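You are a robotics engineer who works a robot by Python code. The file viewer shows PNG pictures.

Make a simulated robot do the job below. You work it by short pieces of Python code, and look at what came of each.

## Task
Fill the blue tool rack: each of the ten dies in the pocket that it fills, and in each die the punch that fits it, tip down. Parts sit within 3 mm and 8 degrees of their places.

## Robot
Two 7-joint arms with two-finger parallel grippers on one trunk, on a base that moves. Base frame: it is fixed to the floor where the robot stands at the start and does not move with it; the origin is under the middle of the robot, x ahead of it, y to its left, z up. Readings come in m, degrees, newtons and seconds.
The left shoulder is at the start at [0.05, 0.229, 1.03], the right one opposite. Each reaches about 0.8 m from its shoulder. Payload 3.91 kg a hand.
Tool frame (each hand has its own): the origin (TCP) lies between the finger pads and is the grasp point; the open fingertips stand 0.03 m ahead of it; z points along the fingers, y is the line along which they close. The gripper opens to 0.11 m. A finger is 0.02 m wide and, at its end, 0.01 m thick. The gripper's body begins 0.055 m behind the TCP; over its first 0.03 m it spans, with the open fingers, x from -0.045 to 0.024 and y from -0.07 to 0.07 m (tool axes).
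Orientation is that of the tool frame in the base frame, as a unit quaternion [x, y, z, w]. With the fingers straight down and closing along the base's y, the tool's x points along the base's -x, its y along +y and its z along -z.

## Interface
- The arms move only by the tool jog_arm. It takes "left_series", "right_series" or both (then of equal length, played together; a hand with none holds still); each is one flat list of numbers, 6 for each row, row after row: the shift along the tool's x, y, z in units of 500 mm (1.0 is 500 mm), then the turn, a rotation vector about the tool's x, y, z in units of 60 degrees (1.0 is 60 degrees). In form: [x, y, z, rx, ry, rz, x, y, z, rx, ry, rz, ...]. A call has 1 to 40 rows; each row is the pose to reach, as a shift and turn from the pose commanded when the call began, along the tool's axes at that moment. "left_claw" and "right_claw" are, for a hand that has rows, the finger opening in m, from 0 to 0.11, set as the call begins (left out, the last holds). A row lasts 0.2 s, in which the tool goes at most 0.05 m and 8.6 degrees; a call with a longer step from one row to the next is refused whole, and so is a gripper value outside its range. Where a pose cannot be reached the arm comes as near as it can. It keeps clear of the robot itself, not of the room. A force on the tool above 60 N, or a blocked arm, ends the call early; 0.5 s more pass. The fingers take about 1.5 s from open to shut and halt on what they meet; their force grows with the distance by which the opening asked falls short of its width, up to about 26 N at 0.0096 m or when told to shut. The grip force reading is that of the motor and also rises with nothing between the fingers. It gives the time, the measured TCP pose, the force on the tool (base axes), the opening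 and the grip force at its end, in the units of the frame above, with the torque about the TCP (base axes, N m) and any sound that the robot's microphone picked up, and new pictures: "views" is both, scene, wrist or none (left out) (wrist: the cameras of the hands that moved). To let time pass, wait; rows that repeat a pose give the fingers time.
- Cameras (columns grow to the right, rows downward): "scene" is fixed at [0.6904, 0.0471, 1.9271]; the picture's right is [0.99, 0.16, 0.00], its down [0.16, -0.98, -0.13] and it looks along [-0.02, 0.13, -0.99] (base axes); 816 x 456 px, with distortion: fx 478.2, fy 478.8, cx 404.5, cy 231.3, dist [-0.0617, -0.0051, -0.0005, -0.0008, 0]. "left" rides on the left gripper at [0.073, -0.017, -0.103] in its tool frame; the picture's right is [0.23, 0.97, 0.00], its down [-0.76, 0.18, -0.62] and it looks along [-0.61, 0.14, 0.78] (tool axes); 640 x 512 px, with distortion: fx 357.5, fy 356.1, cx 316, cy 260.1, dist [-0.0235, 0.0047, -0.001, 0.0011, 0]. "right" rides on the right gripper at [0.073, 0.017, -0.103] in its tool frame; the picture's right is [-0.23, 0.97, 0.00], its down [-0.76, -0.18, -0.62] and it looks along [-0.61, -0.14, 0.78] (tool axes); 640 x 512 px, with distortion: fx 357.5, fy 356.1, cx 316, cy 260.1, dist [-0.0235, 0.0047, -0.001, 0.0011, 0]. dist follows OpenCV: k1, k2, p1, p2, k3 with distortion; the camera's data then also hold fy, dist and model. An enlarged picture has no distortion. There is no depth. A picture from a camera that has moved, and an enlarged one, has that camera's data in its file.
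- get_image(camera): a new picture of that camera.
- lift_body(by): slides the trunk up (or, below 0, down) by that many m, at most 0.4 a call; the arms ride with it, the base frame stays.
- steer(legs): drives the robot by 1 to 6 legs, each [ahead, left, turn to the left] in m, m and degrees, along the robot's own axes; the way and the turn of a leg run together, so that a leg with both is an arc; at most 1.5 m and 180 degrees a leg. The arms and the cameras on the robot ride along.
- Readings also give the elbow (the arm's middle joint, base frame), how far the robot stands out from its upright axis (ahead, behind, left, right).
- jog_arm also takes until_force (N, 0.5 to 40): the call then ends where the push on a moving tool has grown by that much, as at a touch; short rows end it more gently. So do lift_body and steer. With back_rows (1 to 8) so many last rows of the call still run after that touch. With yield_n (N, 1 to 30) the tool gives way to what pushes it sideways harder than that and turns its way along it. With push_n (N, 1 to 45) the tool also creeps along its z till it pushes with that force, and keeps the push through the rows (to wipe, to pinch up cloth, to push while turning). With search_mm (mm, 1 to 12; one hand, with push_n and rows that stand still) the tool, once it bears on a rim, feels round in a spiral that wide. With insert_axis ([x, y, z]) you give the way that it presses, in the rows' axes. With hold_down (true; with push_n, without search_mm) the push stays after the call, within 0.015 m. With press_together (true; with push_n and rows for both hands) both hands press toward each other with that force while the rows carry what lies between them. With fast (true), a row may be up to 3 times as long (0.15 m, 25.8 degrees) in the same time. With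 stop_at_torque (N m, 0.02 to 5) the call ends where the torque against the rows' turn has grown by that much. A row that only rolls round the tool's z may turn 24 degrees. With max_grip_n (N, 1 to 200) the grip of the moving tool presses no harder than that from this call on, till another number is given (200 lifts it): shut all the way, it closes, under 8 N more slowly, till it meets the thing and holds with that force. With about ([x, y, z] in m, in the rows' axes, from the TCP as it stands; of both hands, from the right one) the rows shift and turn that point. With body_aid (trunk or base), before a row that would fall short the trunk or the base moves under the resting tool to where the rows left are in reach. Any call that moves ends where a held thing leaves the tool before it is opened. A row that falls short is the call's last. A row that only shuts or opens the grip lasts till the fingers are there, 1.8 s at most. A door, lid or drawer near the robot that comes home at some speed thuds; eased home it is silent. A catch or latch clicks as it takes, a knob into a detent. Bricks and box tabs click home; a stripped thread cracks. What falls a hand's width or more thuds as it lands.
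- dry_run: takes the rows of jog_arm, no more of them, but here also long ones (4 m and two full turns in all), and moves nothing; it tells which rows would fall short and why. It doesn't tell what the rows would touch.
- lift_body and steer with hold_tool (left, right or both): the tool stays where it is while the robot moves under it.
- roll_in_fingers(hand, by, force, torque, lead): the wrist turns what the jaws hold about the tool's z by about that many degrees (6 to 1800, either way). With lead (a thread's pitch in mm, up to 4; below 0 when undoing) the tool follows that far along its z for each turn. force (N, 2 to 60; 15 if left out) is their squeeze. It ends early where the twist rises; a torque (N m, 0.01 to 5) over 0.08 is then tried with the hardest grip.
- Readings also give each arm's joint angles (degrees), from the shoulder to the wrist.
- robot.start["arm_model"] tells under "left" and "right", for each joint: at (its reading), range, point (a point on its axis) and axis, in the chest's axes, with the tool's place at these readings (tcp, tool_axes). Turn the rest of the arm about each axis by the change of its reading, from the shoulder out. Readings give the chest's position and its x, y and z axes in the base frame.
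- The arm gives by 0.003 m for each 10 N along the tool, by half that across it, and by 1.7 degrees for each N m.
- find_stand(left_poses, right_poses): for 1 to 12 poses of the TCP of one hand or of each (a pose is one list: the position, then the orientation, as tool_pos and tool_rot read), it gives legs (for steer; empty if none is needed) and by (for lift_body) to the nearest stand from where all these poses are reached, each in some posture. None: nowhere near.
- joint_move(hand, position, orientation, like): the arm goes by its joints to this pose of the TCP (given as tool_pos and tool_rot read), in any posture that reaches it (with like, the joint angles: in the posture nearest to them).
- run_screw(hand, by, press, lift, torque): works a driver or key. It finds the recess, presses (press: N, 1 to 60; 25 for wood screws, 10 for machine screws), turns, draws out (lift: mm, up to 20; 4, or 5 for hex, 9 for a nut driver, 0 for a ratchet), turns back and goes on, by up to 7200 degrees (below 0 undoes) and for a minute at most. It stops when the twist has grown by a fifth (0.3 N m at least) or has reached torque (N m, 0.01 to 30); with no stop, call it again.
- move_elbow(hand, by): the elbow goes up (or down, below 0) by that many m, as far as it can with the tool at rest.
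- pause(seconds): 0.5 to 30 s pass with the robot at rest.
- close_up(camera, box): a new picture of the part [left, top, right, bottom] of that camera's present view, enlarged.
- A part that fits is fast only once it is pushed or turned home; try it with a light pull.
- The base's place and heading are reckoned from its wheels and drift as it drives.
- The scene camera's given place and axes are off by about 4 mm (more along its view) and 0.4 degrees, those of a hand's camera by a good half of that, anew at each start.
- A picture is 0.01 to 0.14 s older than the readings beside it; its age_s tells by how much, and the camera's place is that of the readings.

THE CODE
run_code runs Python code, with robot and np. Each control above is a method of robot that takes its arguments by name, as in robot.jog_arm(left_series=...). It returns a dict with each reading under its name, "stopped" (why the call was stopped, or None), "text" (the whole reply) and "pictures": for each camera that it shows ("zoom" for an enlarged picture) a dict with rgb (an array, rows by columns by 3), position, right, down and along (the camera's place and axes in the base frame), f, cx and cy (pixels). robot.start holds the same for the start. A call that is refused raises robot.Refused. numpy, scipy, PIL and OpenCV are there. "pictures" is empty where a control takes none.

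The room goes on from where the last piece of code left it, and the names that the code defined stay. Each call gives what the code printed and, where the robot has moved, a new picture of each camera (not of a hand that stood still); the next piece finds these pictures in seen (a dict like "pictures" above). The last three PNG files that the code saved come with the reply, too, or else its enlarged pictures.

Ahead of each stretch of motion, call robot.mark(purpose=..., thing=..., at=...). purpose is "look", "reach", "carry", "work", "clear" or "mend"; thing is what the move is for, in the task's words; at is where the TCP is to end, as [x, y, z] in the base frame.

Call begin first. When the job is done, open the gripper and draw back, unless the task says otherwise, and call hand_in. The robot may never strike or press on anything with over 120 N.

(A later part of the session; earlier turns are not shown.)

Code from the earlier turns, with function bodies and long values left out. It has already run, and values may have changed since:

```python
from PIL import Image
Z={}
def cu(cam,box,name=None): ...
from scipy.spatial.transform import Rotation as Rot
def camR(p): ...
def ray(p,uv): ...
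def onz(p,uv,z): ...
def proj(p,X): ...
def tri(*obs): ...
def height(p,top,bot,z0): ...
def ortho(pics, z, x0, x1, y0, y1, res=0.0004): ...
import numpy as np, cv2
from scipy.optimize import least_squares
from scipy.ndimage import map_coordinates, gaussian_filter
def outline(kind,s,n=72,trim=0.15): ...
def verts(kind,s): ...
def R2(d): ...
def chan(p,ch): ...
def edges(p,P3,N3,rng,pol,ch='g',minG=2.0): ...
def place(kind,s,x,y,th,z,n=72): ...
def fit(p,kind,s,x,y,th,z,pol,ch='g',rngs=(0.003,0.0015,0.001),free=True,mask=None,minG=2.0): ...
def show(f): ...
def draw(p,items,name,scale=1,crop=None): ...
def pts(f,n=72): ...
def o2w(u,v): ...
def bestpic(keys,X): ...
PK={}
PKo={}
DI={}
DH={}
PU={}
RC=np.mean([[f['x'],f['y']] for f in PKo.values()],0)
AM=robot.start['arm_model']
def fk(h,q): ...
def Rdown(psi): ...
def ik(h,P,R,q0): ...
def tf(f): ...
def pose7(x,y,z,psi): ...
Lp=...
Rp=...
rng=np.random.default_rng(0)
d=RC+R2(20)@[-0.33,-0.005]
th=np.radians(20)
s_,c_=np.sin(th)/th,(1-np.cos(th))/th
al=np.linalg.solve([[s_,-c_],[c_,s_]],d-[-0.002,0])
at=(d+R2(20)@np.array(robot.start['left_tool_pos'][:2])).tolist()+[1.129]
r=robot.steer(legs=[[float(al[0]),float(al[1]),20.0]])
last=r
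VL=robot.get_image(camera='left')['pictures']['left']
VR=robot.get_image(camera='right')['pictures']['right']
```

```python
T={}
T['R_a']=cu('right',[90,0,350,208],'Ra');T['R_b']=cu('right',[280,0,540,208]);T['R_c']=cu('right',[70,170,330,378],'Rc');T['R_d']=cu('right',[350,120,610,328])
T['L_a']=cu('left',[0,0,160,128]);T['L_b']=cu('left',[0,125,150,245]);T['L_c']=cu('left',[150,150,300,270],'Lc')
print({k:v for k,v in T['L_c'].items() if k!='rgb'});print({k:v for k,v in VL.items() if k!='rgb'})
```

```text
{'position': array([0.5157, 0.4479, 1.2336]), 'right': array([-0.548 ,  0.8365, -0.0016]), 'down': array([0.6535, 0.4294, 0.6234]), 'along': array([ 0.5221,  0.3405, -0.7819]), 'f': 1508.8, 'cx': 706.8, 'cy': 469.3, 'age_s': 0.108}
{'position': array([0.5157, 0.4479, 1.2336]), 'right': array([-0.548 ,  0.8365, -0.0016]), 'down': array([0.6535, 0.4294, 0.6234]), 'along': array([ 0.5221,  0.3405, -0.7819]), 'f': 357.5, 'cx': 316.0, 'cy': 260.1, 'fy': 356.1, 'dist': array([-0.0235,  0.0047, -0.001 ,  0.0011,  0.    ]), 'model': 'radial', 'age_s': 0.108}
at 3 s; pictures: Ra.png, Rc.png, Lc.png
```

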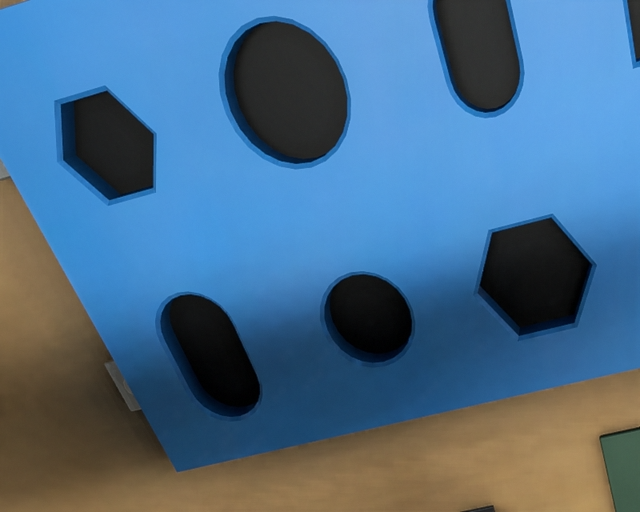

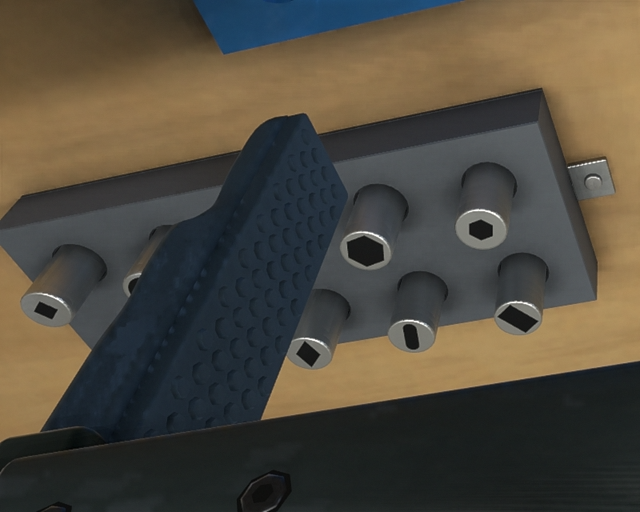

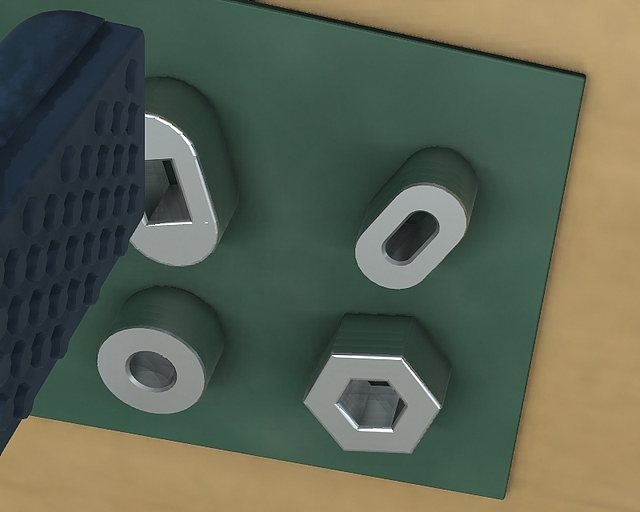

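```python
lib2=r'''
def coarse(p,f,pol,ch,R=0.008,step=0.0005):
    g=chan(p,ch);P,N=place(f['kind'],f['s'],f['x'],f['y'],f['th'],f['z'],48)
    o=np.arange(-R,R+1e-9,step);D=np.array([[a,b,0] for a in o for b in o])
    Q=P[None]+D[:,None]
    def val(X):
        u=proj(p,X.reshape(-1,3));return map_coordinates(g,[u[:,1],u[:,0]],order=1,mode='nearest').reshape(len(D),-1)
    d=(val(Q+N*0.0006)-val(Q-N*0.0006))*pol
    sc=(np.sign(d)*np.sqrt(np.abs(d))).mean(1);j=sc.argmax()
    return D[j],sc[j]
def inview(p,f,m=3):
    c=(np.array([f['x'],f['y'],f['z']])-p['position'])@camR(p)
    if c[2]<0.03 or np.hypot(c[0],c[1])>1.4*c[2]: return False
    u=proj(p,pts(f,24));h,w=p['rgb'].shape[:2]
    return u[:,0].min()>m and u[:,1].min()>m and u[:,0].max()<w-m and u[:,1].max()<h-m
def locate(p,f,pol,ch,R=0.004,free=True,rngs=(0.001,0.0007)):
    d,sc=coarse(p,f,pol,ch,R) if R>0 else (np.zeros(3),0)
    return fit(p,f['kind'],f['s'],f['x']+d[0],f['y']+d[1],f['th'],f['z'],pol,ch,rngs=rngs,free=free)
CAL={'scene':np.zeros(6),'left':np.zeros(6),'right':np.zeros(6)}
def corr(p,cam,c=None):
    c=CAL[cam] if c is None else c
    R=camR(p);U,_,Vt=np.linalg.svd(R);R=U@Vt
    for ch in ('g','r','b'):
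        if 'rgb' in p: chan(p,ch)
    q=dict(p);q['position']=np.array(p['position'])+R@c[:3];R=R@Rot.from_rotvec(c[3:]).as_matrix()
    q['right'],q['down'],q['along']=R.T;return q
OBS=[]
def addobs(cam,p,pc,oid,f,tag,w=1.0):
    # p raw picture, pc corrected picture in which f was fitted
    c=(np.array([f['x'],f['y'],f['z']])-pc['position'])@camR(pc)
    R=camR(p);U,_,Vt=np.linalg.svd(R)
    OBS.append(dict(cam=cam,o=np.array(p['position'],float),R=U@Vt,n=c/np.linalg.norm(c),id=oid,tag=tag,w=w))
W={}   # world model: id -> shape
ZC={'P':0.83,'D':0.825,'U':0.872}
STY={'P':(+1,'r'),'D':(-1,'r'),'U':(+1,'g')}
def observe(cam,p,ids,tag,R=0.004,nmin=58,verbose=True,add=True):
    pc=corr(p,cam);out={}
    for i in ids:
        f=W[i]
        if not inview(pc,f): continue
        g=locate(pc,f,*STY[i[0]],R=R)
        if g is None: continue
        good=g['n']>=nmin and np.abs(g['s']-f['s']).max()<0.0012
        if verbose and (good or verbose>1): print(tag,i,'d %.1f %.1f dth %.1f'%((g['x']-f['x'])*1e3,(g['y']-f['y'])*1e3,g['th']-f['th']),'ds',np.round((g['s']-f['s'])*1e3,2),g['n'],'%.2f'%g['med'],'' if good else 'BAD')
        if good:
            out[i]=g
            if add: addobs(cam,p,pc,i,g,tag)
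    return out
'''
exec(lib2)
for k in PK:
    W['P'+k]=dict(PKo[k]);W['D'+k]=dict(DI[k]);W['U'+k]=dict(PU[k])
    for pre,keys in(('P',['r1','r2','r3']),('D',['d1','d2','d3']),('U',['p1','p2'])):
        f=W[pre+k];p=bestpic(keys,[f['x'],f['y'],f['z']]);addobs('scene',p,p,pre+k,f,'s0')
for n,p in T.items():
    observe('left' if n[0]=='L' else 'right',p,list(W),n[0]+'0',R=0.012,verbose=2)
```

```text
R0 PhxB d 4.3 1.6 dth -0.0 ds [0.06] 60 0.02 
R0 PcM d 4.3 1.6 dth -0.0 ds [0.04] 61 0.04 
R0 PhxS d 4.3 1.9 dth -0.1 ds [-0.06] 71 0.02 
R0 PstL d 4.7 1.3 dth -0.5 ds [-0.35 -0.96] 52 0.07 BAD
R0 PstF d 4.2 1.8 dth 0.4 ds [0.11 0.  ] 72 0.02 
R0 PsqS d 4.2 1.8 dth 0.1 ds [0.02] 72 0.01 
R0 DsqS d 3.9 1.6 dth 0.3 ds [0.78] 27 0.03 BAD
R0 PhxB d 4.3 1.6 dth 0.0 ds [0.06] 60 0.01 
R0 UcS d -12.2 -9.5 dth -0.0 ds [0.44] 28 0.14 BAD
R0 UstF d -1.1 3.8 dth 0.0 ds [-0.38 -0.39] 72 0.01 
R0 UsqB d -5.3 -5.2 dth 24.6 ds [1.8] 20 0.02 BAD
R0 UsqS d -1.3 6.0 dth -0.3 ds [-0.24] 72 0.03 
R0 UstS d -0.8 3.0 dth 0.0 ds [-0.33 -0.27] 69 0.04 
R0 UhxB d -0.3 3.3 dth -0.3 ds [-0.32] 72 0.03 
R0 UcB d -0.3 6.5 dth -0.0 ds [2.48] 18 0.06 BAD
R0 UcM d 0.4 10.5 dth 0.0 ds [-0.7] 15 0.09 BAD
R0 UhxS d -0.0 2.5 dth -0.1 ds [-0.25] 72 0.02 
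R0 UstL d -0.5 2.2 dth -0.2 ds [-0.36 -0.27] 72 0.02 
R0 DcS d 3.8 2.2 dth -0.0 ds [0.66] 25 0.06 BAD
R0 DstF d 4.0 1.8 dth 1.1 ds [0.9  0.69] 63 0.07 
R0 DsqB d 4.0 1.7 dth -0.1 ds [0.84] 72 0.05 
R0 DsqS d 3.5 1.4 dth 0.6 ds [0.04] 25 0.03 BAD
R0 DcB d 3.8 1.8 dth 0.0 ds [0.35] 39 0.03 BAD
R0 DcM d 4.1 2.2 dth 0.0 ds [0.33] 39 0.03 BAD
R0 DhxS d 4.1 1.9 dth -0.1 ds [0.92] 72 0.08 
R0 DstL d 3.9 1.8 dth 0.3 ds [1.14 0.5 ] 72 0.04 
L0 PstF d 0.7 -5.2 dth 1.0 ds [ 0.13 -0.33] 64 0.08 
L0 DcS d -13.0 -11.3 dth 0.0 ds [11.81] 9 0.07 BAD
L0 DstF d 0.7 -2.3 dth 3.0 ds [1.01 1.29] 48 0.14 BAD
L0 DsqS d -0.4 -2.3 dth 0.6 ds [0.27] 31 0.03 BAD
L0 DcB d 0.2 -2.7 dth 0.0 ds [0.17] 71 0.03 
L0 DhxS d 0.5 -2.2 dth 0.7 ds [0.82] 64 0.08 
L0 DstS d -0.6 -1.1 dth 0.1 ds [0.23 0.22] 72 0.03 
L0 DhxB d -0.2 -0.5 dth 0.3 ds [0.99] 72 0.03 
L0 DcM d -0.0 -1.3 dth -0.0 ds [0.17] 71 0.04 
L0 DstL d -0.3 -1.5 dth -0.3 ds [1.   0.53] 50 0.06 BAD
at 3 s; pictures: none, as the robot has not moved
```

```python
lib3=r'''
from scipy.sparse import lil_matrix
EXTRA=[]   # extra residual functions f(cal dict, z dict, xy dict)
def BA(grid=True,verbose=True,vs=0.0002):
    ids=sorted({o['id'] for o in OBS});ix={k:i for i,k in enumerate(ids)}
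    cams=['scene','left','right'];zk=sorted(ZC);tags=sorted({o['tag'] for o in OBS if o['cam']!='scene'})
    x0=np.r_[np.concatenate([CAL[c] for c in cams]),[ZC[k] for k in zk],np.array([[W[k]['x'],W[k]['y']] for k in ids]).ravel(),np.zeros(6*len(tags))]
    O=np.array([o['o'] for o in OBS]);Rm=np.array([o['R'] for o in OBS]);n=np.array([o['n'] for o in OBS]);w=np.array([o['w'] for o in OBS])
    ci=np.array([cams.index(o['cam']) for o in OBS]);ii=np.array([ix[o['id']] for o in OBS]);zi=np.array([zk.index(o['id'][0]) for o in OBS])
    ti=np.array([tags.index(o['tag']) if o['cam']!='scene' else len(tags) for o in OBS])
    sg=np.array([[.005,.005,.008,.008,.008,.008],[.0025]*3+[.0042]*3,[.0025]*3+[.0042]*3])
    nz=len(zk);e0=18+nz+2*len(ids)
    def un(x): return x[:18].reshape(3,6),x[18:18+nz],x[18+nz:e0].reshape(-1,2),np.vstack([x[e0:].reshape(-1,6),np.zeros(6)])
    def geo(x):
        C,z,xy,V=un(x);X=np.c_[xy[ii],z[zi]]
        c=np.einsum('nji,nj->ni',Rm,X-O)-C[ci,:3]-V[ti,:3]
        d=Rot.from_rotvec(C[ci,3:]+V[ti,3:]).apply(n)
        return np.cross(c,d)
    def res(x):
        C,z,xy,V=un(x);r=[(geo(x)*w[:,None]/0.00012).ravel(),(C/sg).ravel(),(V[:-1]/np.array([vs]*3+[0.0005]*3)).ravel(),(z-x0[18:18+nz])/0.05]
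        D={k:xy[i] for k,i in ix.items()}
        if grid:
            r.append([(np.linalg.norm(D['PcS']-D['PhxS'])-0.28)/0.0001,(np.linalg.norm(D['PstF']-D['PstL'])-0.28)/0.0001])
        for f in EXTRA: r.append(np.atleast_1d(f(dict(zip(cams,C)),dict(zip(zk,z)),D)))
        return np.concatenate(r)
    r=least_squares(res,x0,x_scale=1e-3,loss='soft_l1',f_scale=2.0)
    C,z,xy,V=un(r.x)
    for c,v in zip(cams,C): CAL[c]=v.copy()
    for k,v in zip(zk,z): ZC[k]=v
    for k in W:
        W[k]['z']=ZC[k[0]]
        if k in ix: W[k]['x'],W[k]['y']=xy[ix[k]]
    sd=np.sqrt(np.diag(np.linalg.pinv(r.jac.T@r.jac)))
    e=np.linalg.norm(geo(r.x),axis=1)*1000
    if verbose:
        for j,c in enumerate(cams): print(c,np.round(C[j,:3]*1e3,2),np.round(np.degrees(C[j,3:]),2),'+-',np.round(sd[6*j:6*j+3]*1e3,2),np.round(np.degrees(sd[6*j+3:6*j+6]),2))
        print({k:(round(float(v),4),round(float(s)*1e3,2)) for k,v,s in zip(zk,z,sd[18:])},'res rms %.2f max %.2f'%(np.sqrt((e**2).mean()),e.max()),OBS[e.argmax()]['id'],OBS[e.argmax()]['tag'],'view shifts max %.2f'%(np.abs(V[:,:3]).max()*1e3))
    return dict(zip(tags,V))
def refit_scene(ids=None):
    for pre,keys in(('P',['r1','r2','r3']),('D',['d1','d2','d3']),('U',['p1','p2'])):
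        for k in PK:
            f=W[pre+k];X=[f['x'],f['y'],f['z']]
            pc=[corr(Z[q],'scene') for q in keys]
            p=max(pc,key=lambda p:min(proj(p,X)[0][0],816-proj(p,X)[0][0],proj(p,X)[0][1],453-proj(p,X)[0][1]))
            g=locate(p,f,*STY[pre],R=0);f['th']=g['th'];f['s']=g['s']
'''
exec(lib3)
BA(grid=False);refit_scene()
def dist(a,b): return np.hypot(W[a]['x']-W[b]['x'],W[a]['y']-W[b]['y'])
print(dist('PcS','PhxS')/4,dist('PcS','PstF'),dist('UhxS','UsqS')/4,dist('UhxS','UstL'))
BA(grid=True);refit_scene()
print(dist('PcS','PhxS')/4,dist('PcS','PstF'),dist('UhxS','UsqS')/4,dist('UhxS','UstL'))
for k in W: print(k,show(W[k]))
# table / mat heights
c=lambda p,cam:corr(p,cam)
print('mat corners',tri((c(Z['d1'],'scene'),(121,91)),(c(T['L_c'],'left'),(585,76))),tri((c(Z['d1'],'scene'),(515,20)),(c(T['L_c'],'left'),(505,498))))
print('stand',tri((c(Z['p1'],'scene'),(202,68)),(c(T['R_c'],'right'),(539,122))),tri((c(Z['p1'],'scene'),(186,71)),(c(T['R_c'],'right'),(542,89))))
```

```text
scene [0.2  2.19 1.95] [ 0.12  0.02 -0.15] +- [3.45 2.94 5.77] [0.13 0.19 0.17]
left [ 0.33 -0.22  3.76] [-0.15 -0.19 -0.08] +- [2.23 1.89 2.42] [0.15 0.16 0.14]
right [-0.55  0.58 -3.84] [ 0.25 -0.02 -0.16] +- [2.04 1.81 2.51] [0.11 0.12 0.13]
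{'D': (0.8284, 4.18), 'P': (0.8317, 4.08), 'U': (0.8697, 3.84)} res rms 0.04 max 0.09 DsqB R0 view shifts max 0.02
0.06999767093764955 0.07999051269658378 0.05798119880267935 0.06002226226602201
scene [0.38 2.18 1.98] [ 0.12  0.   -0.15] +- [3.35 2.9  2.24] [0.13 0.18 0.17]
left [ 0.34 -0.24  3.73] [-0.14 -0.2  -0.07] +- [1.91 1.88 2.37] [0.14 0.16 0.14]
right [-0.55  0.56 -3.88] [ 0.26 -0.02 -0.16] +- [1.8  1.8  2.36] [0.11 0.12 0.13]
{'D': (0.8285, 2.26), 'P': (0.8317, 2.2), 'U': (0.8698, 2.25)} res rms 0.04 max 0.09 DsqB R0 view shifts max 0.02
0.0699980094355205 0.07998302645174091 0.05797403838762842 0.06001194310774419
PcS 0.6300 0.2300 th 20.0 s [31.64] n 72 med 0.04
DcS 0.8849 0.3597 th 0.0 s [27.06] n 72 med 0.02
UcS 0.9534 -0.0136 th 15.0 s [7.04] n 72 med 0.01
PstF 0.7051 0.2575 th 20.1 s [49.53 39.82] n 72 med 0.03
DstF 0.9347 0.2461 th 31.9 s [44.43 34.54] n 72 med 0.10
UstF 1.0097 0.0070 th 5.1 s [20.32 12.92] n 72 med 0.01
PsqB 0.6541 0.1641 th 20.1 s [39.8] n 72 med 0.02
DsqB 0.8711 0.2328 th 49.5 s [34.46] n 72 med 0.05
UsqB 1.0494 -0.1019 th 33.1 s [14.09] n 72 med 0.01
PsqS 0.7292 0.1917 th 20.1 s [31.81] n 72 med 0.02
DsqS 0.8140 0.3605 th -18.3 s [26.45] n 72 med 0.02
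UsqS 0.9932 -0.1225 th 58.1 s [9.08] n 72 med 0.01
PstS 0.6782 0.0986 th 20.2 s [45.58 27.74] n 72 med 0.02
DstS 0.7624 0.4991 th -10.1 s [40.97 23.13] n 72 med 0.02
UstS 0.9898 0.0615 th 6.0 s [18.98  7.09] n 72 med 0.02
PhxB 0.7532 0.1261 th 20.1 s [43.77] n 72 med 0.02
DhxB 0.8261 0.5164 th 30.5 s [38.65] n 72 med 0.07
UhxB 0.9335 0.0409 th 31.2 s [17.09] n 72 med 0.01
PcB 0.7022 0.0329 th 20.0 s [45.52] n 72 med 0.05
DcB 0.8339 0.3049 th -0.0 s [41.04] n 72 med 0.02
UcB 0.9732 -0.0681 th -15.0 s [19.03] n 72 med 0.02
PcM 0.7773 0.0604 th 20.0 s [38.56] n 72 med 0.05
DcM 0.8536 0.4505 th 0.0 s [34.07] n 72 med 0.02
UcM 1.0295 -0.0474 th 30.0 s [13.04] n 72 med 0.02
PhxS 0.7263 -0.0329 th 20.1 s [34.77] n 72 med 0.01
DhxS 0.8996 0.3053 th -7.6 s [29.59] n 72 med 0.04
UhxS 0.9136 0.0953 th -27.7 s [11.09] n 72 med 0.01
PstL 0.8013 -0.0054 th 20.1 s [55.51 33.77] n 72 med 0.02
DstL 0.7895 0.4291 th 37.2 s [50.33 28.51] n 72 med 0.06
UstL 0.9699 0.1159 th 57.1 s [18.09 11.08] n 72 med 0.01
mat corners (array([0.6997, 0.5221, 0.8009]), array([0.0003, 0.0003])) (array([0.8592, 0.5808, 0.801 ]), array([0., 0.]))
stand (array([0.875 , 0.1173, 0.8318]), array([0.0004, 0.0004])) (array([0.8738, 0.117 , 0.8025]), array([0.0003, 0.0003]))
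at 3 s; pictures: none, as the robot has not moved
```

```python
def depthscan(p,f,zs,pol,ch,side,s=None):
    out=[]
    for z in zs:
        P,N=place(f['kind'],f['s'] if s is None else s,f['x'],f['y'],f['th'],z,96)
        v=P-p['position'];v[:,2]=0;v/=np.linalg.norm(v,axis=1,keepdims=True)
        m=(v*N).sum(1)*side>0.6;g=chan(p,ch)
        a=proj(p,P[m]+N[m]*0.0003);b=proj(p,P[m]-N[m]*0.0003)
        out.append(((map_coordinates(g,a[:,::-1].T,order=1)-map_coordinates(g,b[:,::-1].T,order=1))*pol).mean())
    return np.array(out)
pa=corr(T['R_a'],'right')
for k in('PhxS','PstL','PcM'):
    dz=np.arange(0.004,0.025,0.0005);o=depthscan(pa,W[k],ZC['P']-dz,1,'b',1,W[k]['s']-0.003);print(k,dz[o.argmax()],np.round(o,0))
pl=corr(T['L_c'],'left')
for k,s in(('DstS',[.042,.024]),('DhxB',[.040]),('DcM',[.035])):
    dz=np.arange(0.02,0.034,0.0005);o=depthscan(pl,W[k],ZC['D']-dz,1,'g',-1,np.array(s));print(k,dz[np.abs(o).argmax()],np.round(o,0))
FZ={}
FZ['L0']=cu('left',[110,135,217,221]);FZ['L1']=cu('left',[415,195,522,281]);FZ['R0']=cu('right',[130,200,237,286]);FZ['R1']=cu('right',[430,140,537,226])
Image.fromarray(np.hstack([FZ['L0']['rgb'],FZ['L1']['rgb']])).point(lambda v:min(255,int(255*(v/255)**0.6))).save('fl.png')
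Image.fromarray(np.hstack([FZ['R0']['rgb'],FZ['R1']['rgb']])).point(lambda v:min(255,int(255*(v/255)**0.6))).save('fr.png')
def toolpose(r,h): return np.array(r[h+'_tool_pos']),Rot.from_quat(r[h+'_tool_rot']).as_matrix()
for h,n in(('left','L'),('right','R')):
    P,R=toolpose(last,h)
    for j in(0,1):
        for x in(-0.01,0.01):
            X=P+R@[x,(-0.055,0.055)[j],0.03];print(h,j,x,proj(FZ[n+str(j)],X)[0]+[640*j,0],proj(corr(FZ[n+str(j)],h),X)[0]+[640*j,0])
print(last['left_tool_rot'],last['left_tool_pos'])
```

```text
PhxS 0.012000000000000007 [ 7.  5.  5.  5.  4.  4.  4.  4.  4.  4.  4.  4.  5.  7. 10. 13. 15. 15. 12.  7.  3.  1. -1. -1. -2. -1. -1. -1. -1. -1. -1. -1. -1. -1. -1. -1. -1.
 -1. -1. -1. -1. -1.]
PstL 0.012000000000000007 [ 5.  5.  5.  5.  5.  5.  5.  5.  5.  4.  4.  4.  5.  6.  8. 10. 11. 10.  8.  5.  3.  1.  1.  0. -0. -0. -0. -0. -0. -0. -0. -0. -0. -0. -0. -0. -0.
 -0. -0. -0. -0. -1.]
PcM 0.012000000000000007 [ 7.  6.  6.  5.  5.  5.  5.  5.  5.  5.  5.  6.  7.  9. 11. 13. 13. 12. 10.  8.  5.  4.  2.  1.  1.  1.  0.  0. -0. -0. -0. -0. -0. -0. -0. -0. -0.
 -0. -0. -0. -0. -0.]
DstS 0.024500000000000004 [-3. -3. -3. -4. -4. -3. -0.  5. 11. 12. 10.  8.  6.  5.  4.  3.  3.  2.  2.  2.  2.  1.  1.  1.  1.  1.  1.  1.  1.]
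DhxB 0.024500000000000004 [-2. -2. -2. -2. -2. -3. -3.  2.  7.  8.  6.  5.  4.  3.  2.  2.  1.  1.  2.  1.  1.  1.  1.  1.  1.  1.  1.  1.  1.]
DcM 0.025000000000000005 [-3. -3. -3. -3. -3. -3. -2. -1.  0.  6. 10.  9.  6.  4.  3.  2.  2.  1.  1.  1.  1.  1.  1.  1.  0.  0.  0.  1.  1.]
left 0 -0.01 [458.7396 366.0432] [442.8865 354.018 ]
left 0 0.01 [460.31   102.7357] [442.4279  82.8858]
left 1 -0.01 [721.0815 291.5001] [740.0433 287.9133]
left 1 0.01 [835.432   75.5207] [858.9076  66.3914]
right 0 -0.01 [455.3893 244.6627] [478.3518 248.0355]
right 0 0.01 [341.579   26.0581] [370.0242  34.4186]
right 1 -0.01 [759.255  316.4428] [748.0684 330.6807]
right 1 0.01 [759.3649  48.4887] [747.4089  70.8228]
[-0.175, 0.985, 0.0, 0.0] [0.5784, 0.4899, 1.129]
at 3 s; pictures: fl.png, fr.png
```

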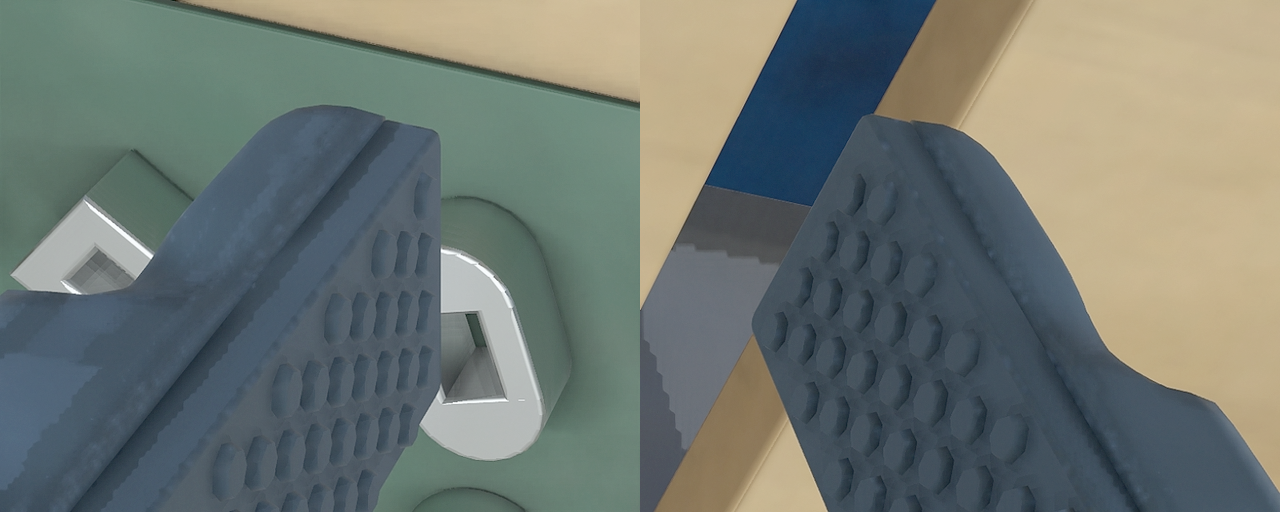

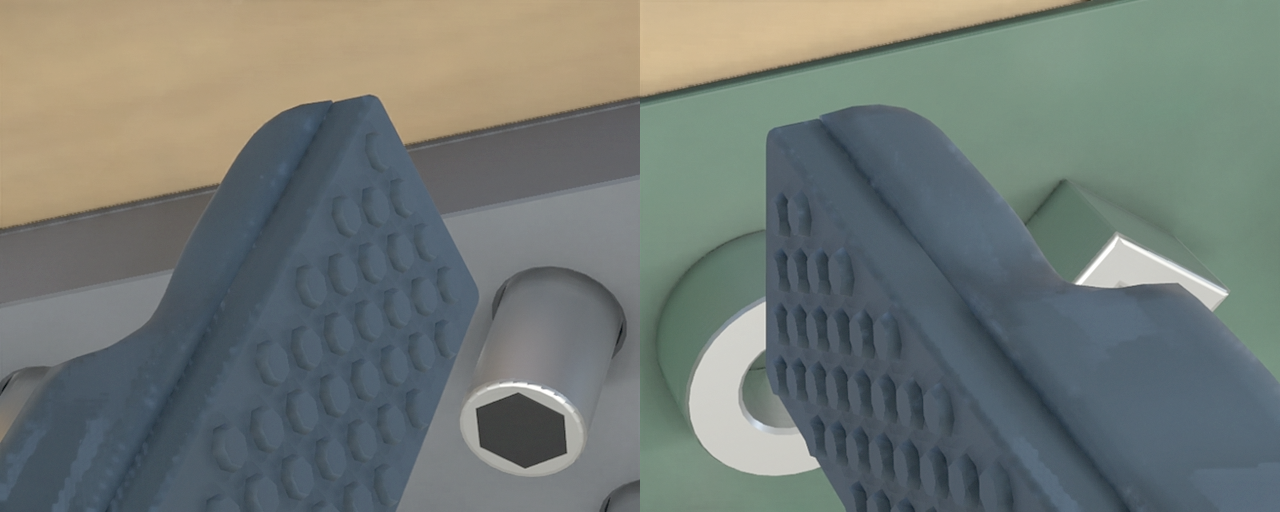

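```python
TIP={'left':{(0,1):('L0',(440,130)),(0,-1):('L0',(440,388)),(1,1):('L1',(866-640,113)),(1,-1):('L1',(750-640,323))},
     'right':{(0,1):('R0',(373,92)),(0,-1):('R0',(480,289)),(1,1):('R1',(767-640,130)),(1,-1):('R1',(767-640,392))}}
# nominal camera mounts (tool frame), from this reading
MOUNT={}
for h,p in(('left',VL),('right',VR)):
    sgn=-1 if h=='left' else 1
    ts=[];Rs=[]
    for r,pp in((robot.start,robot.start['pictures'][h]),(last,p)):
        P,R=toolpose(r,h);ts.append(R.T@(pp['position']-P));Rs.append(R.T@camR(pp))
    print(h,ts,'\n',Rs[0],'\n',Rs[1]);MOUNT[h]=(np.mean(ts,0),Rot.from_matrix(Rs).mean().as_matrix())
def tipcorners(h,c):
    t,Rm=MOUNT[h];o=t+Rm@c[:3];Rc=Rm@Rot.from_rotvec(c[3:]).as_matrix();out=[]
    for sx in(1,-1):
        obs=[]
        for j in(0,1):
            n,uv=TIP[h][(j,sx)];p=dict(FZ[n]);p['position']=o-np.array([0,(-0.055,0.055)[j],0]);p['right'],p['down'],p['along']=Rc.T;obs.append((p,uv))
        out.append(tri(*obs))
    return out
for h in TIP:
    print(h,'nominal',tipcorners(h,np.zeros(6)));print(h,'BA',tipcorners(h,CAL[h]))
```

```text
left [array([ 0.0742, -0.0179, -0.1039]), array([ 0.0733, -0.0178, -0.1046])] 
 [[ 0.2266 -0.7611 -0.6079]
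 [ 0.9741  0.1775  0.1408]
 [ 0.0007 -0.6241  0.7815]] 
 [[ 0.2263 -0.7614 -0.6074]
 [ 0.9741  0.178   0.1398]
 [ 0.0016 -0.6234  0.7819]]
right [array([ 0.0721,  0.0158, -0.1029]), array([ 0.0717,  0.0167, -0.1047])] 
 [[-0.225  -0.7625 -0.6067]
 [ 0.9744 -0.1764 -0.1394]
 [-0.0007 -0.6225  0.7827]] 
 [[-0.2271 -0.7627 -0.6056]
 [ 0.9739 -0.1765 -0.1427]
 [ 0.002  -0.6222  0.7829]]
left nominal [(array([0.0109, 0.0004, 0.0245]), array([0.0001, 0.0001])), (array([-0.0082,  0.0004,  0.0246]), array([0.0001, 0.0001]))]
left BA [(array([0.0085, 0.0007, 0.0275]), array([0.0001, 0.0001])), (array([-0.0107,  0.0007,  0.0275]), array([0.0001, 0.0001]))]
right nominal [(array([0.0048, 0.0001, 0.0301]), array([0.0001, 0.0001])), (array([-0.0149,  0.0001,  0.0302]), array([0.0008, 0.0008]))]
right BA [(array([ 0.0074, -0.    ,  0.027 ]), array([0.0001, 0.0001])), (array([-0.0122,  0.    ,  0.0273]), array([0.0007, 0.0007]))]
at 3 s; pictures: none, as the robot has not moved
```

```python
for h in('left','right'):
    p=robot.start['pictures'][h];P=np.array(AM[h]['tcp'])+robot.start['chest position'];R=np.array(AM[h]['tool_axes']).T
    print(h,'cam vs model',R.T@(p['position']-P),'\n',R.T@camR(p))
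r=robot.get_image(camera='right');print(r.keys());print(r['text'])
print(VR['position'],r['pictures']['right']['position'],seen['right']['position'] if 'right' in seen else None)
print(VL['position'],seen['left']['position'] if 'left' in seen else None)
d=robot.dry_run(left_series=[0.,0,0,0,0,0]);print(d.keys(),d['text'])
for h,p in(('left',VL),('right',VR)):
    pp,RR,_=fk(h,last[h+'_joint angles']);C=np.array(last['chest axes']).T
    print(h,C@pp+last['chest position'],last[h+'_tool_pos'])
```

```text
left cam vs model [ 0.0739 -0.0184 -0.1037] 
 [[ 0.2273 -0.7612 -0.6074]
 [ 0.9739  0.1776  0.1419]
 [-0.0002 -0.6239  0.7817]]
right cam vs model [ 0.0721  0.0167 -0.1037] 
 [[-0.2258 -0.762  -0.6069]
 [ 0.9741 -0.1771 -0.1399]
 [-0.0008 -0.6229  0.7824]]
dict_keys(['stopped', 'text', 'taken', 'pictures'])
taken
[0.6553 0.1241 1.1822] [0.6553 0.1241 1.1822] [0.6553 0.1241 1.1822]
[0.5157 0.4479 1.2336] [0.5157 0.4479 1.2336]
dict_keys(['stopped', 'text', 'every row is in reach', 'pictures']) every row is in reach
left [0.5784 0.4903 1.1299] [0.5784, 0.4899, 1.129]
right [0.7295 0.1336 1.08  ] [0.7286, 0.1331, 1.0776]
at 3 s; pictures: scene
```

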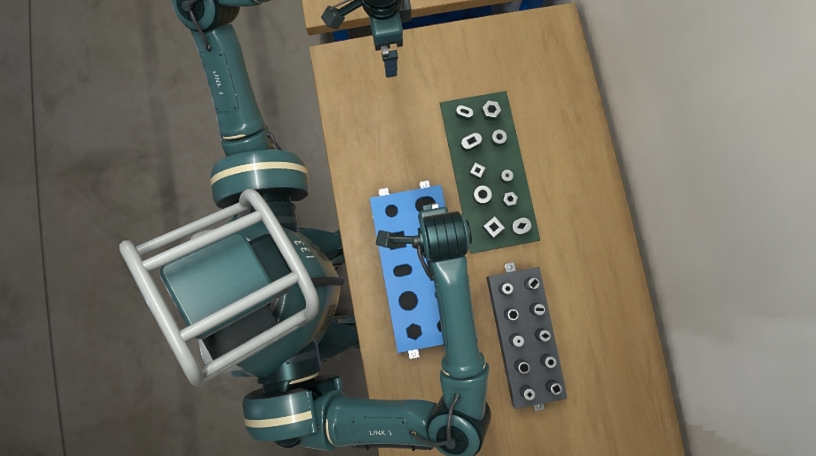

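```python
for h,sg in(('left',1),('right',-1)):
    Rm=np.array([[sg*0.2262,0.9741,0],[-0.7617,sg*0.177,-0.6232],[-0.607,sg*0.141,0.782]]).T;U,_,Vt=np.linalg.svd(Rm)
    MOUNT[h]=(np.array([0.073,-sg*0.017,-0.1035]),U@Vt)
def tipres(C,z,D):
    r=[]
    for h in('left','right'):
        (a,_),(b,_)=tipcorners(h,C[h]);m=a-[0.0096,0,0] if h=='right' else (a+b)/2
        r+=list((m-[0,0,0.03])/0.0004)
    return np.array(r)
EXTRA[:]=[tipres]
lib3=lib3.replace("[vs]*3+[0.0005]*3","[vs]*3+[0.0015]*3").replace("vs=0.0002","vs=0.0006").replace("EXTRA=[]","#").replace("[.0025]*3+[.0042]*3","[.0025,.0025,.004]+[.0042]*3")
exec(lib3);BA();refit_scene()
DS={'cS':('circ',[.028]),'cM':('circ',[.035]),'cB':('circ',[.042]),'sqS':('sq',[.028]),'sqB':('sq',[.036]),'hxS':('hex',[.031]),'hxB':('hex',[.040]),'stS':('stad',[.042,.024]),'stL':('stad',[.052,.030]),'stF':('stad',[.046,.036])}
GW={k:v[1][-1] for k,v in DS.items()}
TH=np.mean([W['P'+k]['th'] for k in('sqS','sqB','hxS','hxB','stS','stL')]);print('TH',TH)
YAW={k:(W['D'+k]['th'],TH) for k in('stS','stL','stF','sqS','sqB')}
YAW.update(hxB=(W['DhxB']['th']-30,TH-30),hxS=(W['DhxS']['th']+30,TH-30),cS=(TH,TH),cM=(TH,TH),cB=(TH,TH))
ORDER=['stS','hxB','stL','cM','sqS','cS','cB','hxS','sqB','stF']
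for n,k in enumerate(ORDER):
    f=W['D'+k];op=GW[k]+0.016;F=np.array([[x,s*y] for x in np.linspace(-.01,.01,5) for y in(op/2,op/2+0.012) for s in(1,-1)])@R2(YAW[k][0]).T+[f['x'],f['y']]
    cl=[(round(float(np.linalg.norm(F[:,None]-place(*DS[j],W['D'+j]['x'],W['D'+j]['y'],W['D'+j]['th'],0)[0][None,:,:2],axis=2).min())*1e3,1),j) for j in ORDER[n+1:]]
    print(k,np.round(YAW[k],1),min(cl) if cl else None)
CH=np.array(last['chest axes']).T;CP=np.array(last['chest position'])
def ikw(h,P,psi,q0): return ik(h,CH.T@(np.array(P)-CP),CH.T@Rdown(psi),np.array(q0,float))
f=W['DstS'];P1=[f['x'],f['y'],0.95]
q1,e,m=ikw('left',P1,YAW['stS'][0],[110,56,-106,86,102,-94,28]);print(q1,e,m)
q0=np.array(last['left_joint angles'])
for t in np.linspace(0,1,7):
    p,R,J=fk('left',q0+(q1-q0)*t);print(np.round(CH@p+CP,3),np.round((CH@R)[:,2],2),np.round(CH@J[3]+CP,3))
for k in ORDER:
    a=ikw('left',[W['D'+k]['x'],W['D'+k]['y'],0.85],YAW[k][0],q1);b=ikw('left',[W['P'+k]['x'],W['P'+k]['y'],0.865],YAW[k][1],q1);print(k,np.round(a[0]),round(a[1],2),np.round(b[0]),round(b[1],2))
```

```text
scene [-0.67  3.25  4.03] [ 0.1  -0.01 -0.15] +- [3.1  2.32 0.76] [0.11 0.17 0.13]
left [-0.98 -2.86  3.9 ] [-0.11 -0.13 -0.06] +- [0.55 0.55 0.38] [0.14 0.13 0.12]
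right [-1.63 -1.85 -2.47] [ 0.26 -0.02 -0.15] +- [0.5  0.5  0.39] [0.12 0.12 0.13]
{'D': (0.8261, 0.81), 'P': (0.8295, 0.67), 'U': (0.8674, 0.79)} res rms 0.04 max 0.10 DhxB s0 view shifts max 0.36
TH 20.131595725541043
stS [-10.1  20.1] (28.0, 'stL')
hxB [ 0.5 -9.9] (13.7, 'cM')
stL [37.2 20.1] (19.4, 'sqS')
cM [20.1 20.1] (44.6, 'cS')
sqS [-18.3  20.1] (8.3, 'cB')
cS [20.1 20.1] (6.4, 'hxS')
cB [20.1 20.1] (17.7, 'sqB')
hxS [22.4 -9.9] (14.1, 'stF')
sqB [49.5 20.1] (18.7, 'stF')
stF [31.9 20.1] None
[ 114.9158   54.1034 -107.2201   82.5867  103.8054  -95.1287   -3.2301] 0.00023888858329121105 19.871347233017886
[0.578 0.49  1.13 ] [ 0. -0. -1.] [0.295 0.455 1.226]
[0.535 0.556 1.082] [ 0.14 -0.14 -0.98] [0.247 0.479 1.16 ]
[0.538 0.583 1.011] [ 0.23 -0.29 -0.93] [0.245 0.502 1.09 ]
[0.586 0.574 0.949] [ 0.22 -0.4  -0.89] [0.283 0.523 1.038]
[0.655 0.541 0.918] [ 0.15 -0.41 -0.9 ] [0.346 0.536 1.023]
[0.718 0.508 0.919] [ 0.05 -0.28 -0.96] [0.413 0.534 1.048]
[0.761 0.498 0.95 ] [-0.  0. -1.] [0.463 0.514 1.108]
stS [ 98.  57. -99.  86.  94. -87.  -1.] 0.0 [ 107.   16. -100.  122.  102.  -77.  104.] 0.0
hxB [ 96.  44. -99.  65.  96. -87.   1.] 0.0 [ 104.   17. -100.  108.  101.  -80.   59.] 0.0
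stL [  98.   50. -100.   90.   95.  -86.   57.] 0.0 [100.  -9. -96.  82. 101. -84.  90.] 0.0
cM [ 96.  38. -99.  68.  97. -87.  30.] 0.0 [103.   4. -99.  97. 102. -81.  91.] 0.0
sqS [  99.   41. -101.   90.   97.  -85.   11.] 0.0 [ 105.   30. -101.  116.  100.  -81.   84.] 0.0
cS [  96.   28. -100.   69.   98.  -86.   40.] 0.0 [ 107.   47. -101.  138.   99.  -82.   90.] 0.0
cB [  99.   32. -101.   89.   98.  -84.   55.] 0.0 [106.   3. -98. 110. 103. -78. 106.] 0.0
hxS [  96.   21. -100.   67.   98.  -86.   48.] 0.0 [103. -10. -95.  96. 102. -82.  75.] 0.0
sqB [  98.   19. -100.   79.   99.  -84.   89.] 0.0 [ 107.   30. -101.  132.  100.  -79.   99.] 0.0
stF [ 95.   9. -98.  55.  98. -87.  58.] 0.0 [ 105.   44. -102.  122.   98.  -83.   77.] 0.0
at 3 s; pictures: none, as the robot has not moved
```

```python
f=W['DstS'];P1=[float(f['x']),float(f['y']),0.95]
robot.mark(purpose='reach',thing='small oval die',at=[P1[0],P1[1],0.846])
r=robot.joint_move(hand='left',position=P1,orientation=Rot.from_matrix(Rdown(YAW['stS'][0])).as_quat().tolist(),like=[float(a) for a in q1])
print(r['text']);last=r
V1=robot.get_image(camera='left')['pictures']['left']
def camtool(p,h):
    t,Rm=MOUNT[h];U,_,Vt=np.linalg.svd(camR(p));R=U@Vt@Rm.T;return np.array(p['position'])-R@t,R
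def ypr(R):
    psi=np.degrees(np.arctan2(-R[1,0],-R[0,0]));return np.round(np.r_[psi,np.degrees(R[:2,2])],2)
P,R=camtool(V1,'left');print('cmd',np.array(P1),YAW['stS'][0],'cam',P,ypr(R),'read',r['left_tool_pos'],ypr(toolpose(r,'left')[1]))
o=observe('left',V1,list(W),'L1',R=0.004,verbose=2,add=False)
```

```text
t: 6.8
left_tool_pos: [0.7618, 0.4963, 0.9504]
left_tool_rot: [0.086, 0.996, -0.002, -0.001]
left_force: [-0.9, 0.8, -0.5]
left_torque: [0.02, -0.01, 0.0]
left_width: 0.11
left_gripper_force: 0.1
left_joint angles: [111.9, 54.5, -102.5, 82.1, 102.1, -97.3, -2.9]
left_elbow: [0.4654, 0.5202, 1.1004]
right_tool_pos: [0.7313, 0.1336, 1.0799]
right_tool_rot: [-0.173, 0.985, 0.001, 0.001]
right_force: [-0.9, 0.6, 0.1]
right_torque: [0.0, -0.01, 0.01]
right_width: 0.1101
right_gripper_force: 0.0
right_joint angles: [113.6, 9.1, -72.1, 90.3, -65.0, 109.9, -90.5]
right_elbow: [0.8046, -0.1354, 1.1579]
trunk travel left (down, up): [-0.25, 0.253]
robot x, y, heading: [0.4052, -0.0036, 20.1]
stands out: [0.556, 0.295, 0.534, 0.32]
chest position: [0.4077, -0.006, 1.0315]
chest axes: [[0.9395, 0.3426, -0.0001], [-0.3426, 0.9395, 0.0], [0.0001, 0.0001, 1.0]]
cmd [0.7613 0.4976 0.95  ] -10.110317759281045 cam [0.7609 0.4969 0.9491] [-9.95 -0.22 -0.43] read [0.7618, 0.4963, 0.9504] [-9.87 -0.13 -0.22]
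L1 DcS d -2.9 -1.0 dth 0.0 ds [0.71] 32 0.11 BAD
L1 DstF d 1.0 1.8 dth 10.2 ds [ 1.79 -2.26] 7 0.07 BAD
L1 DsqS d -2.2 -0.6 dth -0.5 ds [-0.15] 33 0.04 BAD
L1 DstS d -1.1 -1.7 dth -0.2 ds [-0.27 -0.09] 72 0.04 
L1 DhxB d -1.6 -1.9 dth -0.1 ds [0.37] 72 0.04 
L1 DcB d -2.0 -0.5 dth 0.0 ds [-0.21] 49 0.08 BAD
L1 DcM d -2.0 -1.5 dth -0.0 ds [-0.17] 72 0.09 
L1 DhxS d 1.3 2.9 dth -12.4 ds [-1.92] 10 0.22 BAD
L1 DstL d -1.4 -0.9 dth -0.4 ds [-0.03  0.38] 70 0.05
at 7 s; pictures: scene, left
```

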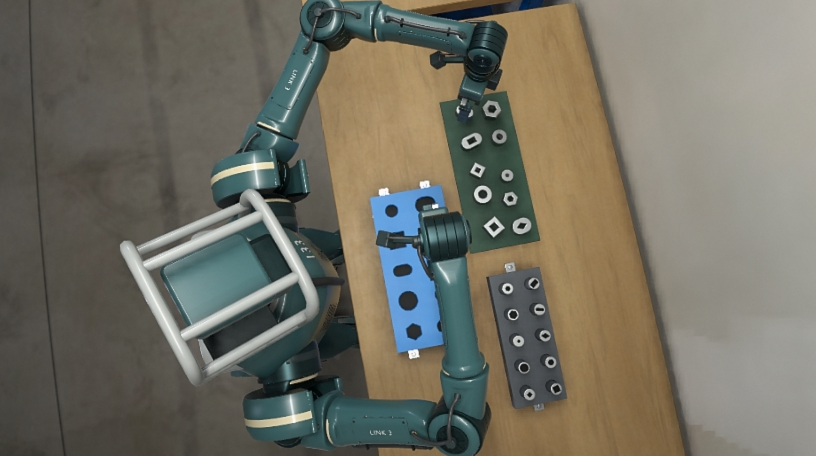

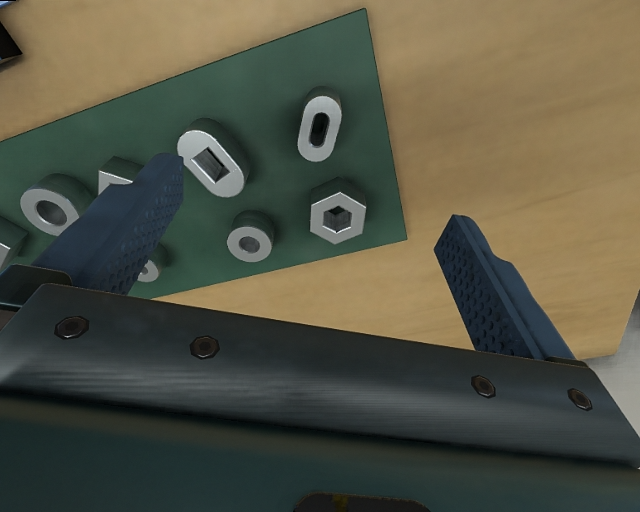

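```python
lib4=r'''
def mount(h):
    t,Rm=MOUNT[h];c=CAL[h];return t+Rm@c[:3],Rm@Rot.from_rotvec(c[3:]).as_matrix()
def tool_of(pc,h):
    t,Rm=mount(h);R=camR(pc)@Rm.T;return np.array(pc['position'])-R@t,R
def withpose(p,o,R):
    q=dict(p);q['position']=np.array(o);q['right'],q['down'],q['along']=R.T;return q
def hullmask(m,p,X,grow=3):
    c=(X-p['position'])@camR(p)
    if c[:,2].min()<0.01 or (np.hypot(c[:,0],c[:,1])/c[:,2]).min()>1.5: return
    k=(np.hypot(c[:,0],c[:,1])/c[:,2])<2.2
    u=proj(p,X[k]).round().astype(np.int32);H=cv2.convexHull(u)
    cv2.fillConvexPoly(m,H,1)
    if grow: cv2.polylines(m,[H],True,1,2*grow)
def box(x,y,z): return np.array([[a,b,c] for a in x for b in y for c in z])
def handmask(pc,h,w):
    m=np.zeros(pc['rgb'].shape[:2],np.uint8);P,R=tool_of(pc,h)
    for s in(1,-1):
        hullmask(m,pc,box((-.0105,.0105),(s*w/2,s*(w/2+.011)),(-.04,.0305))@R.T+P,2)
        hullmask(m,pc,np.r_[box((-.0105,.0105),(s*w/2,s*(w/2+.012)),(.02,)),box((-.013,.013),(s*w/2,s*(w/2+.02)),(.008,-.05))]@R.T+P,2)
    hullmask(m,pc,box((-.02,.016),(-.075,.075),(-.049,-.06))@R.T+P,2)
    if 'dist' in pc:
        poly=[(0,265),(45,277),(600,358),(640,375),(640,512),(0,512)] if h=='left' else [(0,375),(50,352),(590,272),(640,265),(640,512),(0,512)]
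        cv2.fillPoly(m,[np.array(poly,np.int32)],1)
    return m
def prism(kind,s,x,y,th,z0,z1):
    if kind in('circ','stad'): P=outline(kind,s,24)[0]
    else: P=verts(kind,s)
    P=P@R2(th).T+[x,y];return np.r_[np.c_[P,np.full(len(P),z0)],np.c_[P,np.full(len(P),z1)]]
STATE={k:dict(die='mat',punch='stand') for k in DS} if 'STATE' not in globals() else STATE
HOLE={k:(DH[k]['kind'],DH[k]['s']*0.9965) for k in DS}
SEAT={} if 'SEAT' not in globals() else SEAT      # measured poses of seated dies
PSEAT={} if 'PSEAT' not in globals() else PSEAT
def world_features():
    F=[];O=[]
    for k,st in STATE.items():
        p=W['P'+k];d=W['D'+k];u=W['U'+k]
        if st['die']!='rack':
            F.append((None,p['kind'],p['s'],p['x'],p['y'],p['th'],p['z'],1,'r',1.0))
            F.append((None,p['kind'],p['s']-0.00305,p['x'],p['y'],p['th'],p['z']-0.0015,1,'b',0.7))
        if st['die']=='rack':
            d=dict(d,**SEAT.get(k,dict(x=p['x'],y=p['y'],th=p['th'],z=p['z']+0.013)))
            F.append((None,p['kind'],p['s'],p['x'],p['y'],p['th'],p['z'],1,'r',0.7))
        if st['die'] in('mat','rack'):
            O.append(('D'+k,prism(*DS[k],d['x'],d['y'],d['th'],d['z']-(0.025 if st['die']=='mat' else 0.013),d['z'])))
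            F.append(('D'+k,d['kind'],np.array(DS[k][1])-0.001,d['x'],d['y'],d['th'],d['z'],-1,'r',0.6))
            if st['punch']!='die': F.append(('D'+k,*HOLE[k],d['x'],d['y'],d['th'],d['z'],1,'r',0.6))
        if st['punch']=='die': u=dict(u,**PSEAT[k])
        if st['punch'] in('stand','die'):
            O.append(('U'+k,prism('circ',[.024],u['x'],u['y'],0,ZC['P'] if st['punch']=='stand' else d['z'],u['z'])))
            F.append(('U'+k,u['kind'],u['s'],u['x'],u['y'],u['th'],u['z'],1,'g',1.0))
    return F,O
def rack_edges():
    c=np.mean([[W['P'+k]['x'],W['P'+k]['y']] for k in DS],0)
    return RACK if 'RACK' in globals() else None
def visible(pc,h,w,held=None):
    F,O=world_features();hm=handmask(pc,h,w);H,Wd=hm.shape
    if held is not None: 
        for X in held: hullmask(hm,pc,X,3)
    om={}
    for n,X in O:
        m=np.zeros_like(hm);hullmask(m,pc,X,1)
        if m.any(): om[n]=(m,X[:,2].max(),np.linalg.norm(X.mean(0)[:2]-pc['position'][:2]))
    out=[]
    items=[(n,*place(kind,s,x,y,th,z,60),pol,ch,wt) for n,kind,s,x,y,th,z,pol,ch,wt in F]
    if 'RACK' in globals(): items.append((None,*place('rect',RACK['s'],RACK['x'],RACK['y'],RACK['th'],ZC['P'],240),-1,'b',0.8))
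    for n,P,N,pol,ch,wt in items:
        c=(P-pc['position'])@camR(pc);k=(c[:,2]>0.03)&(np.hypot(c[:,0],c[:,1])<1.25*c[:,2])&(np.linalg.norm(c,axis=1)<0.42)
        P,N=P[k],N[k]
        if not len(P): continue
        u=proj(pc,P).round().astype(int);k=(u[:,0]>5)&(u[:,1]>5)&(u[:,0]<Wd-6)&(u[:,1]<H-6);P,N,u=P[k],N[k],u[k]
        k=hm[u[:,1],u[:,0]]==0
        for j,(m,zt,dd) in om.items():
            if j!=n and len(P) and zt>P[0,2]+0.002: k&=m[u[:,1],u[:,0]]==0
        if k.sum()>=4: out.append((P[k],N[k],pol,ch,wt))
    return out
def campose(p,h,w,heldfn=None,name=None,R=0.0035,bias=None):
    pc=corr(p,h)
    if bias is not None: pc['position']=pc['position']+bias
    o0=pc['position'].copy();R0=camR(pc)
    held=heldfn(*tool_of(pc,h)) if heldfn else None
    vis=visible(pc,h,w,held)
    g=np.arange(-R,R+1e-9,0.0005);D=np.array([[a,b,c] for a in g for b in g for c in(-.001,0,.001)]);sc=np.zeros(len(D))
    for P,N,pol,ch,wt in vis:
        P,N=P[::2],N[::2];im=chan(pc,ch);Q=P[None]-D[:,None]
        def val(X):
            u=proj(pc,X.reshape(-1,3));return map_coordinates(im,[u[:,1],u[:,0]],order=1,mode='nearest').reshape(len(D),-1)
        d=(val(Q+N*0.0006)-val(Q-N*0.0006))*pol;sc+=(np.sign(d)*np.sqrt(np.abs(d))).sum(1)*wt
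    v=np.r_[D[sc.argmax()]*1000,0,0,0]
    mk=lambda v:withpose(pc,o0+v[:3]/1000,Rot.from_rotvec(np.radians(v[3:])).as_matrix()@R0)
    for rng in(0.0009,0.0007,0.0006):
        q=mk(v);held=heldfn(*tool_of(q,h)) if heldfn else None;vis=visible(q,h,w,held);A=[]
        for P,N,pol,ch,wt in vis:
            uv,ok,st=edges(q,P,N,rng,pol,ch,1.5);A.append((P[ok],N[ok],ray(q,uv[ok])@camR(q) if ok.any() else np.zeros((0,3)),np.full(ok.sum(),wt)))
        P,N,n,wt=[np.concatenate(a) for a in zip(*A)]
        wt=wt*np.minimum(1,0.18/np.linalg.norm(P-o0,axis=1))
        def e(v):
            o=o0+v[:3]/1000;d=n@(Rot.from_rotvec(np.radians(v[3:])).as_matrix()@R0).T
            X=o+d*((P[:,2]-o[2])/d[:,2])[:,None];return ((X-P)*N).sum(1)*1000
        def res(v):
            a=e(v)*wt/0.2;a=np.sign(a)*np.sqrt(np.log1p(a*a))*0.4
            return np.r_[a,v[:3]/1.5,v[3:]/0.25]
        r=least_squares(res,v,diff_step=None,x_scale=[1,1,1,.2,.2,.2]);v=r.x
    q=mk(v);ee=np.abs(e(v))
    if name: draw(q,[(a[0],(255,0,0)) for a in vis],name,2,crop=(0,0,640,380))
    Pt,Rt=tool_of(q,h);Pr,Rr=tool_of(corr(p,h),h)
    return dict(pc=q,P=Pt,R=Rt,v=v,dP=Pt-Pr,n=int((ee<0.35).sum()),tot=sum(len(a[0]) for a in vis),med=float(np.median(ee)))
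def sp(c): return 'tool %s ypr %s | vs reading %s rot %s | n %d/%d med %.2f'%(np.round(c['P'],4),ypr(c['R']),np.round(c['dP']*1e3,1),np.round(c['v'][3:],2),c['n'],c['tot'],c['med'])
'''
exec(lib4)
# rack outline from the scene camera
cxy=np.mean([[W['P'+k]['x'],W['P'+k]['y']] for k in DS],0)
fr=fit(corr(Z['rack'],'scene'),'rect',[0.17,0.36],*cxy,TH,ZC['P'],-1,'b',rngs=(0.004,0.002,0.001));print(show(fr),cxy);RACK=fr
import time;t0=time.time()
c=campose(V1,'left',0.11,name='a');print(sp(c),time.time()-t0)
c2=campose(VR,'right',0.11,name='b');print(sp(c2))
c3=campose(VL,'left',0.11);print(sp(c3))
```

```text
0.7144 0.1110 th 20.1 s [169.09 359.61] n 59 med 0.05 [0.7147 0.1108]
tool [0.7613 0.4984 0.9509] ypr [-9.83 -0.14 -0.35] | vs reading [0.3 1.4 1.8] rot [ 0.08 -0.08  0.13] | n 431/537 med 0.16 1.1030874252319336
tool [0.7298 0.1329 1.0792] ypr [19.91  0.01  0.  ] | vs reading [ 0.  -0.   0.5] rot [-0.01  0.02  0.03] | n 617/1144 med 0.27
Traceback (most recent call last):
  File "code20", line 118, in <module>
    c3=campose(VL,'left',0.11);print(sp(c3))
ValueError: not enough values to unpack (expected 4, got 0)
at 7 s; pictures: a.png, b.png
```

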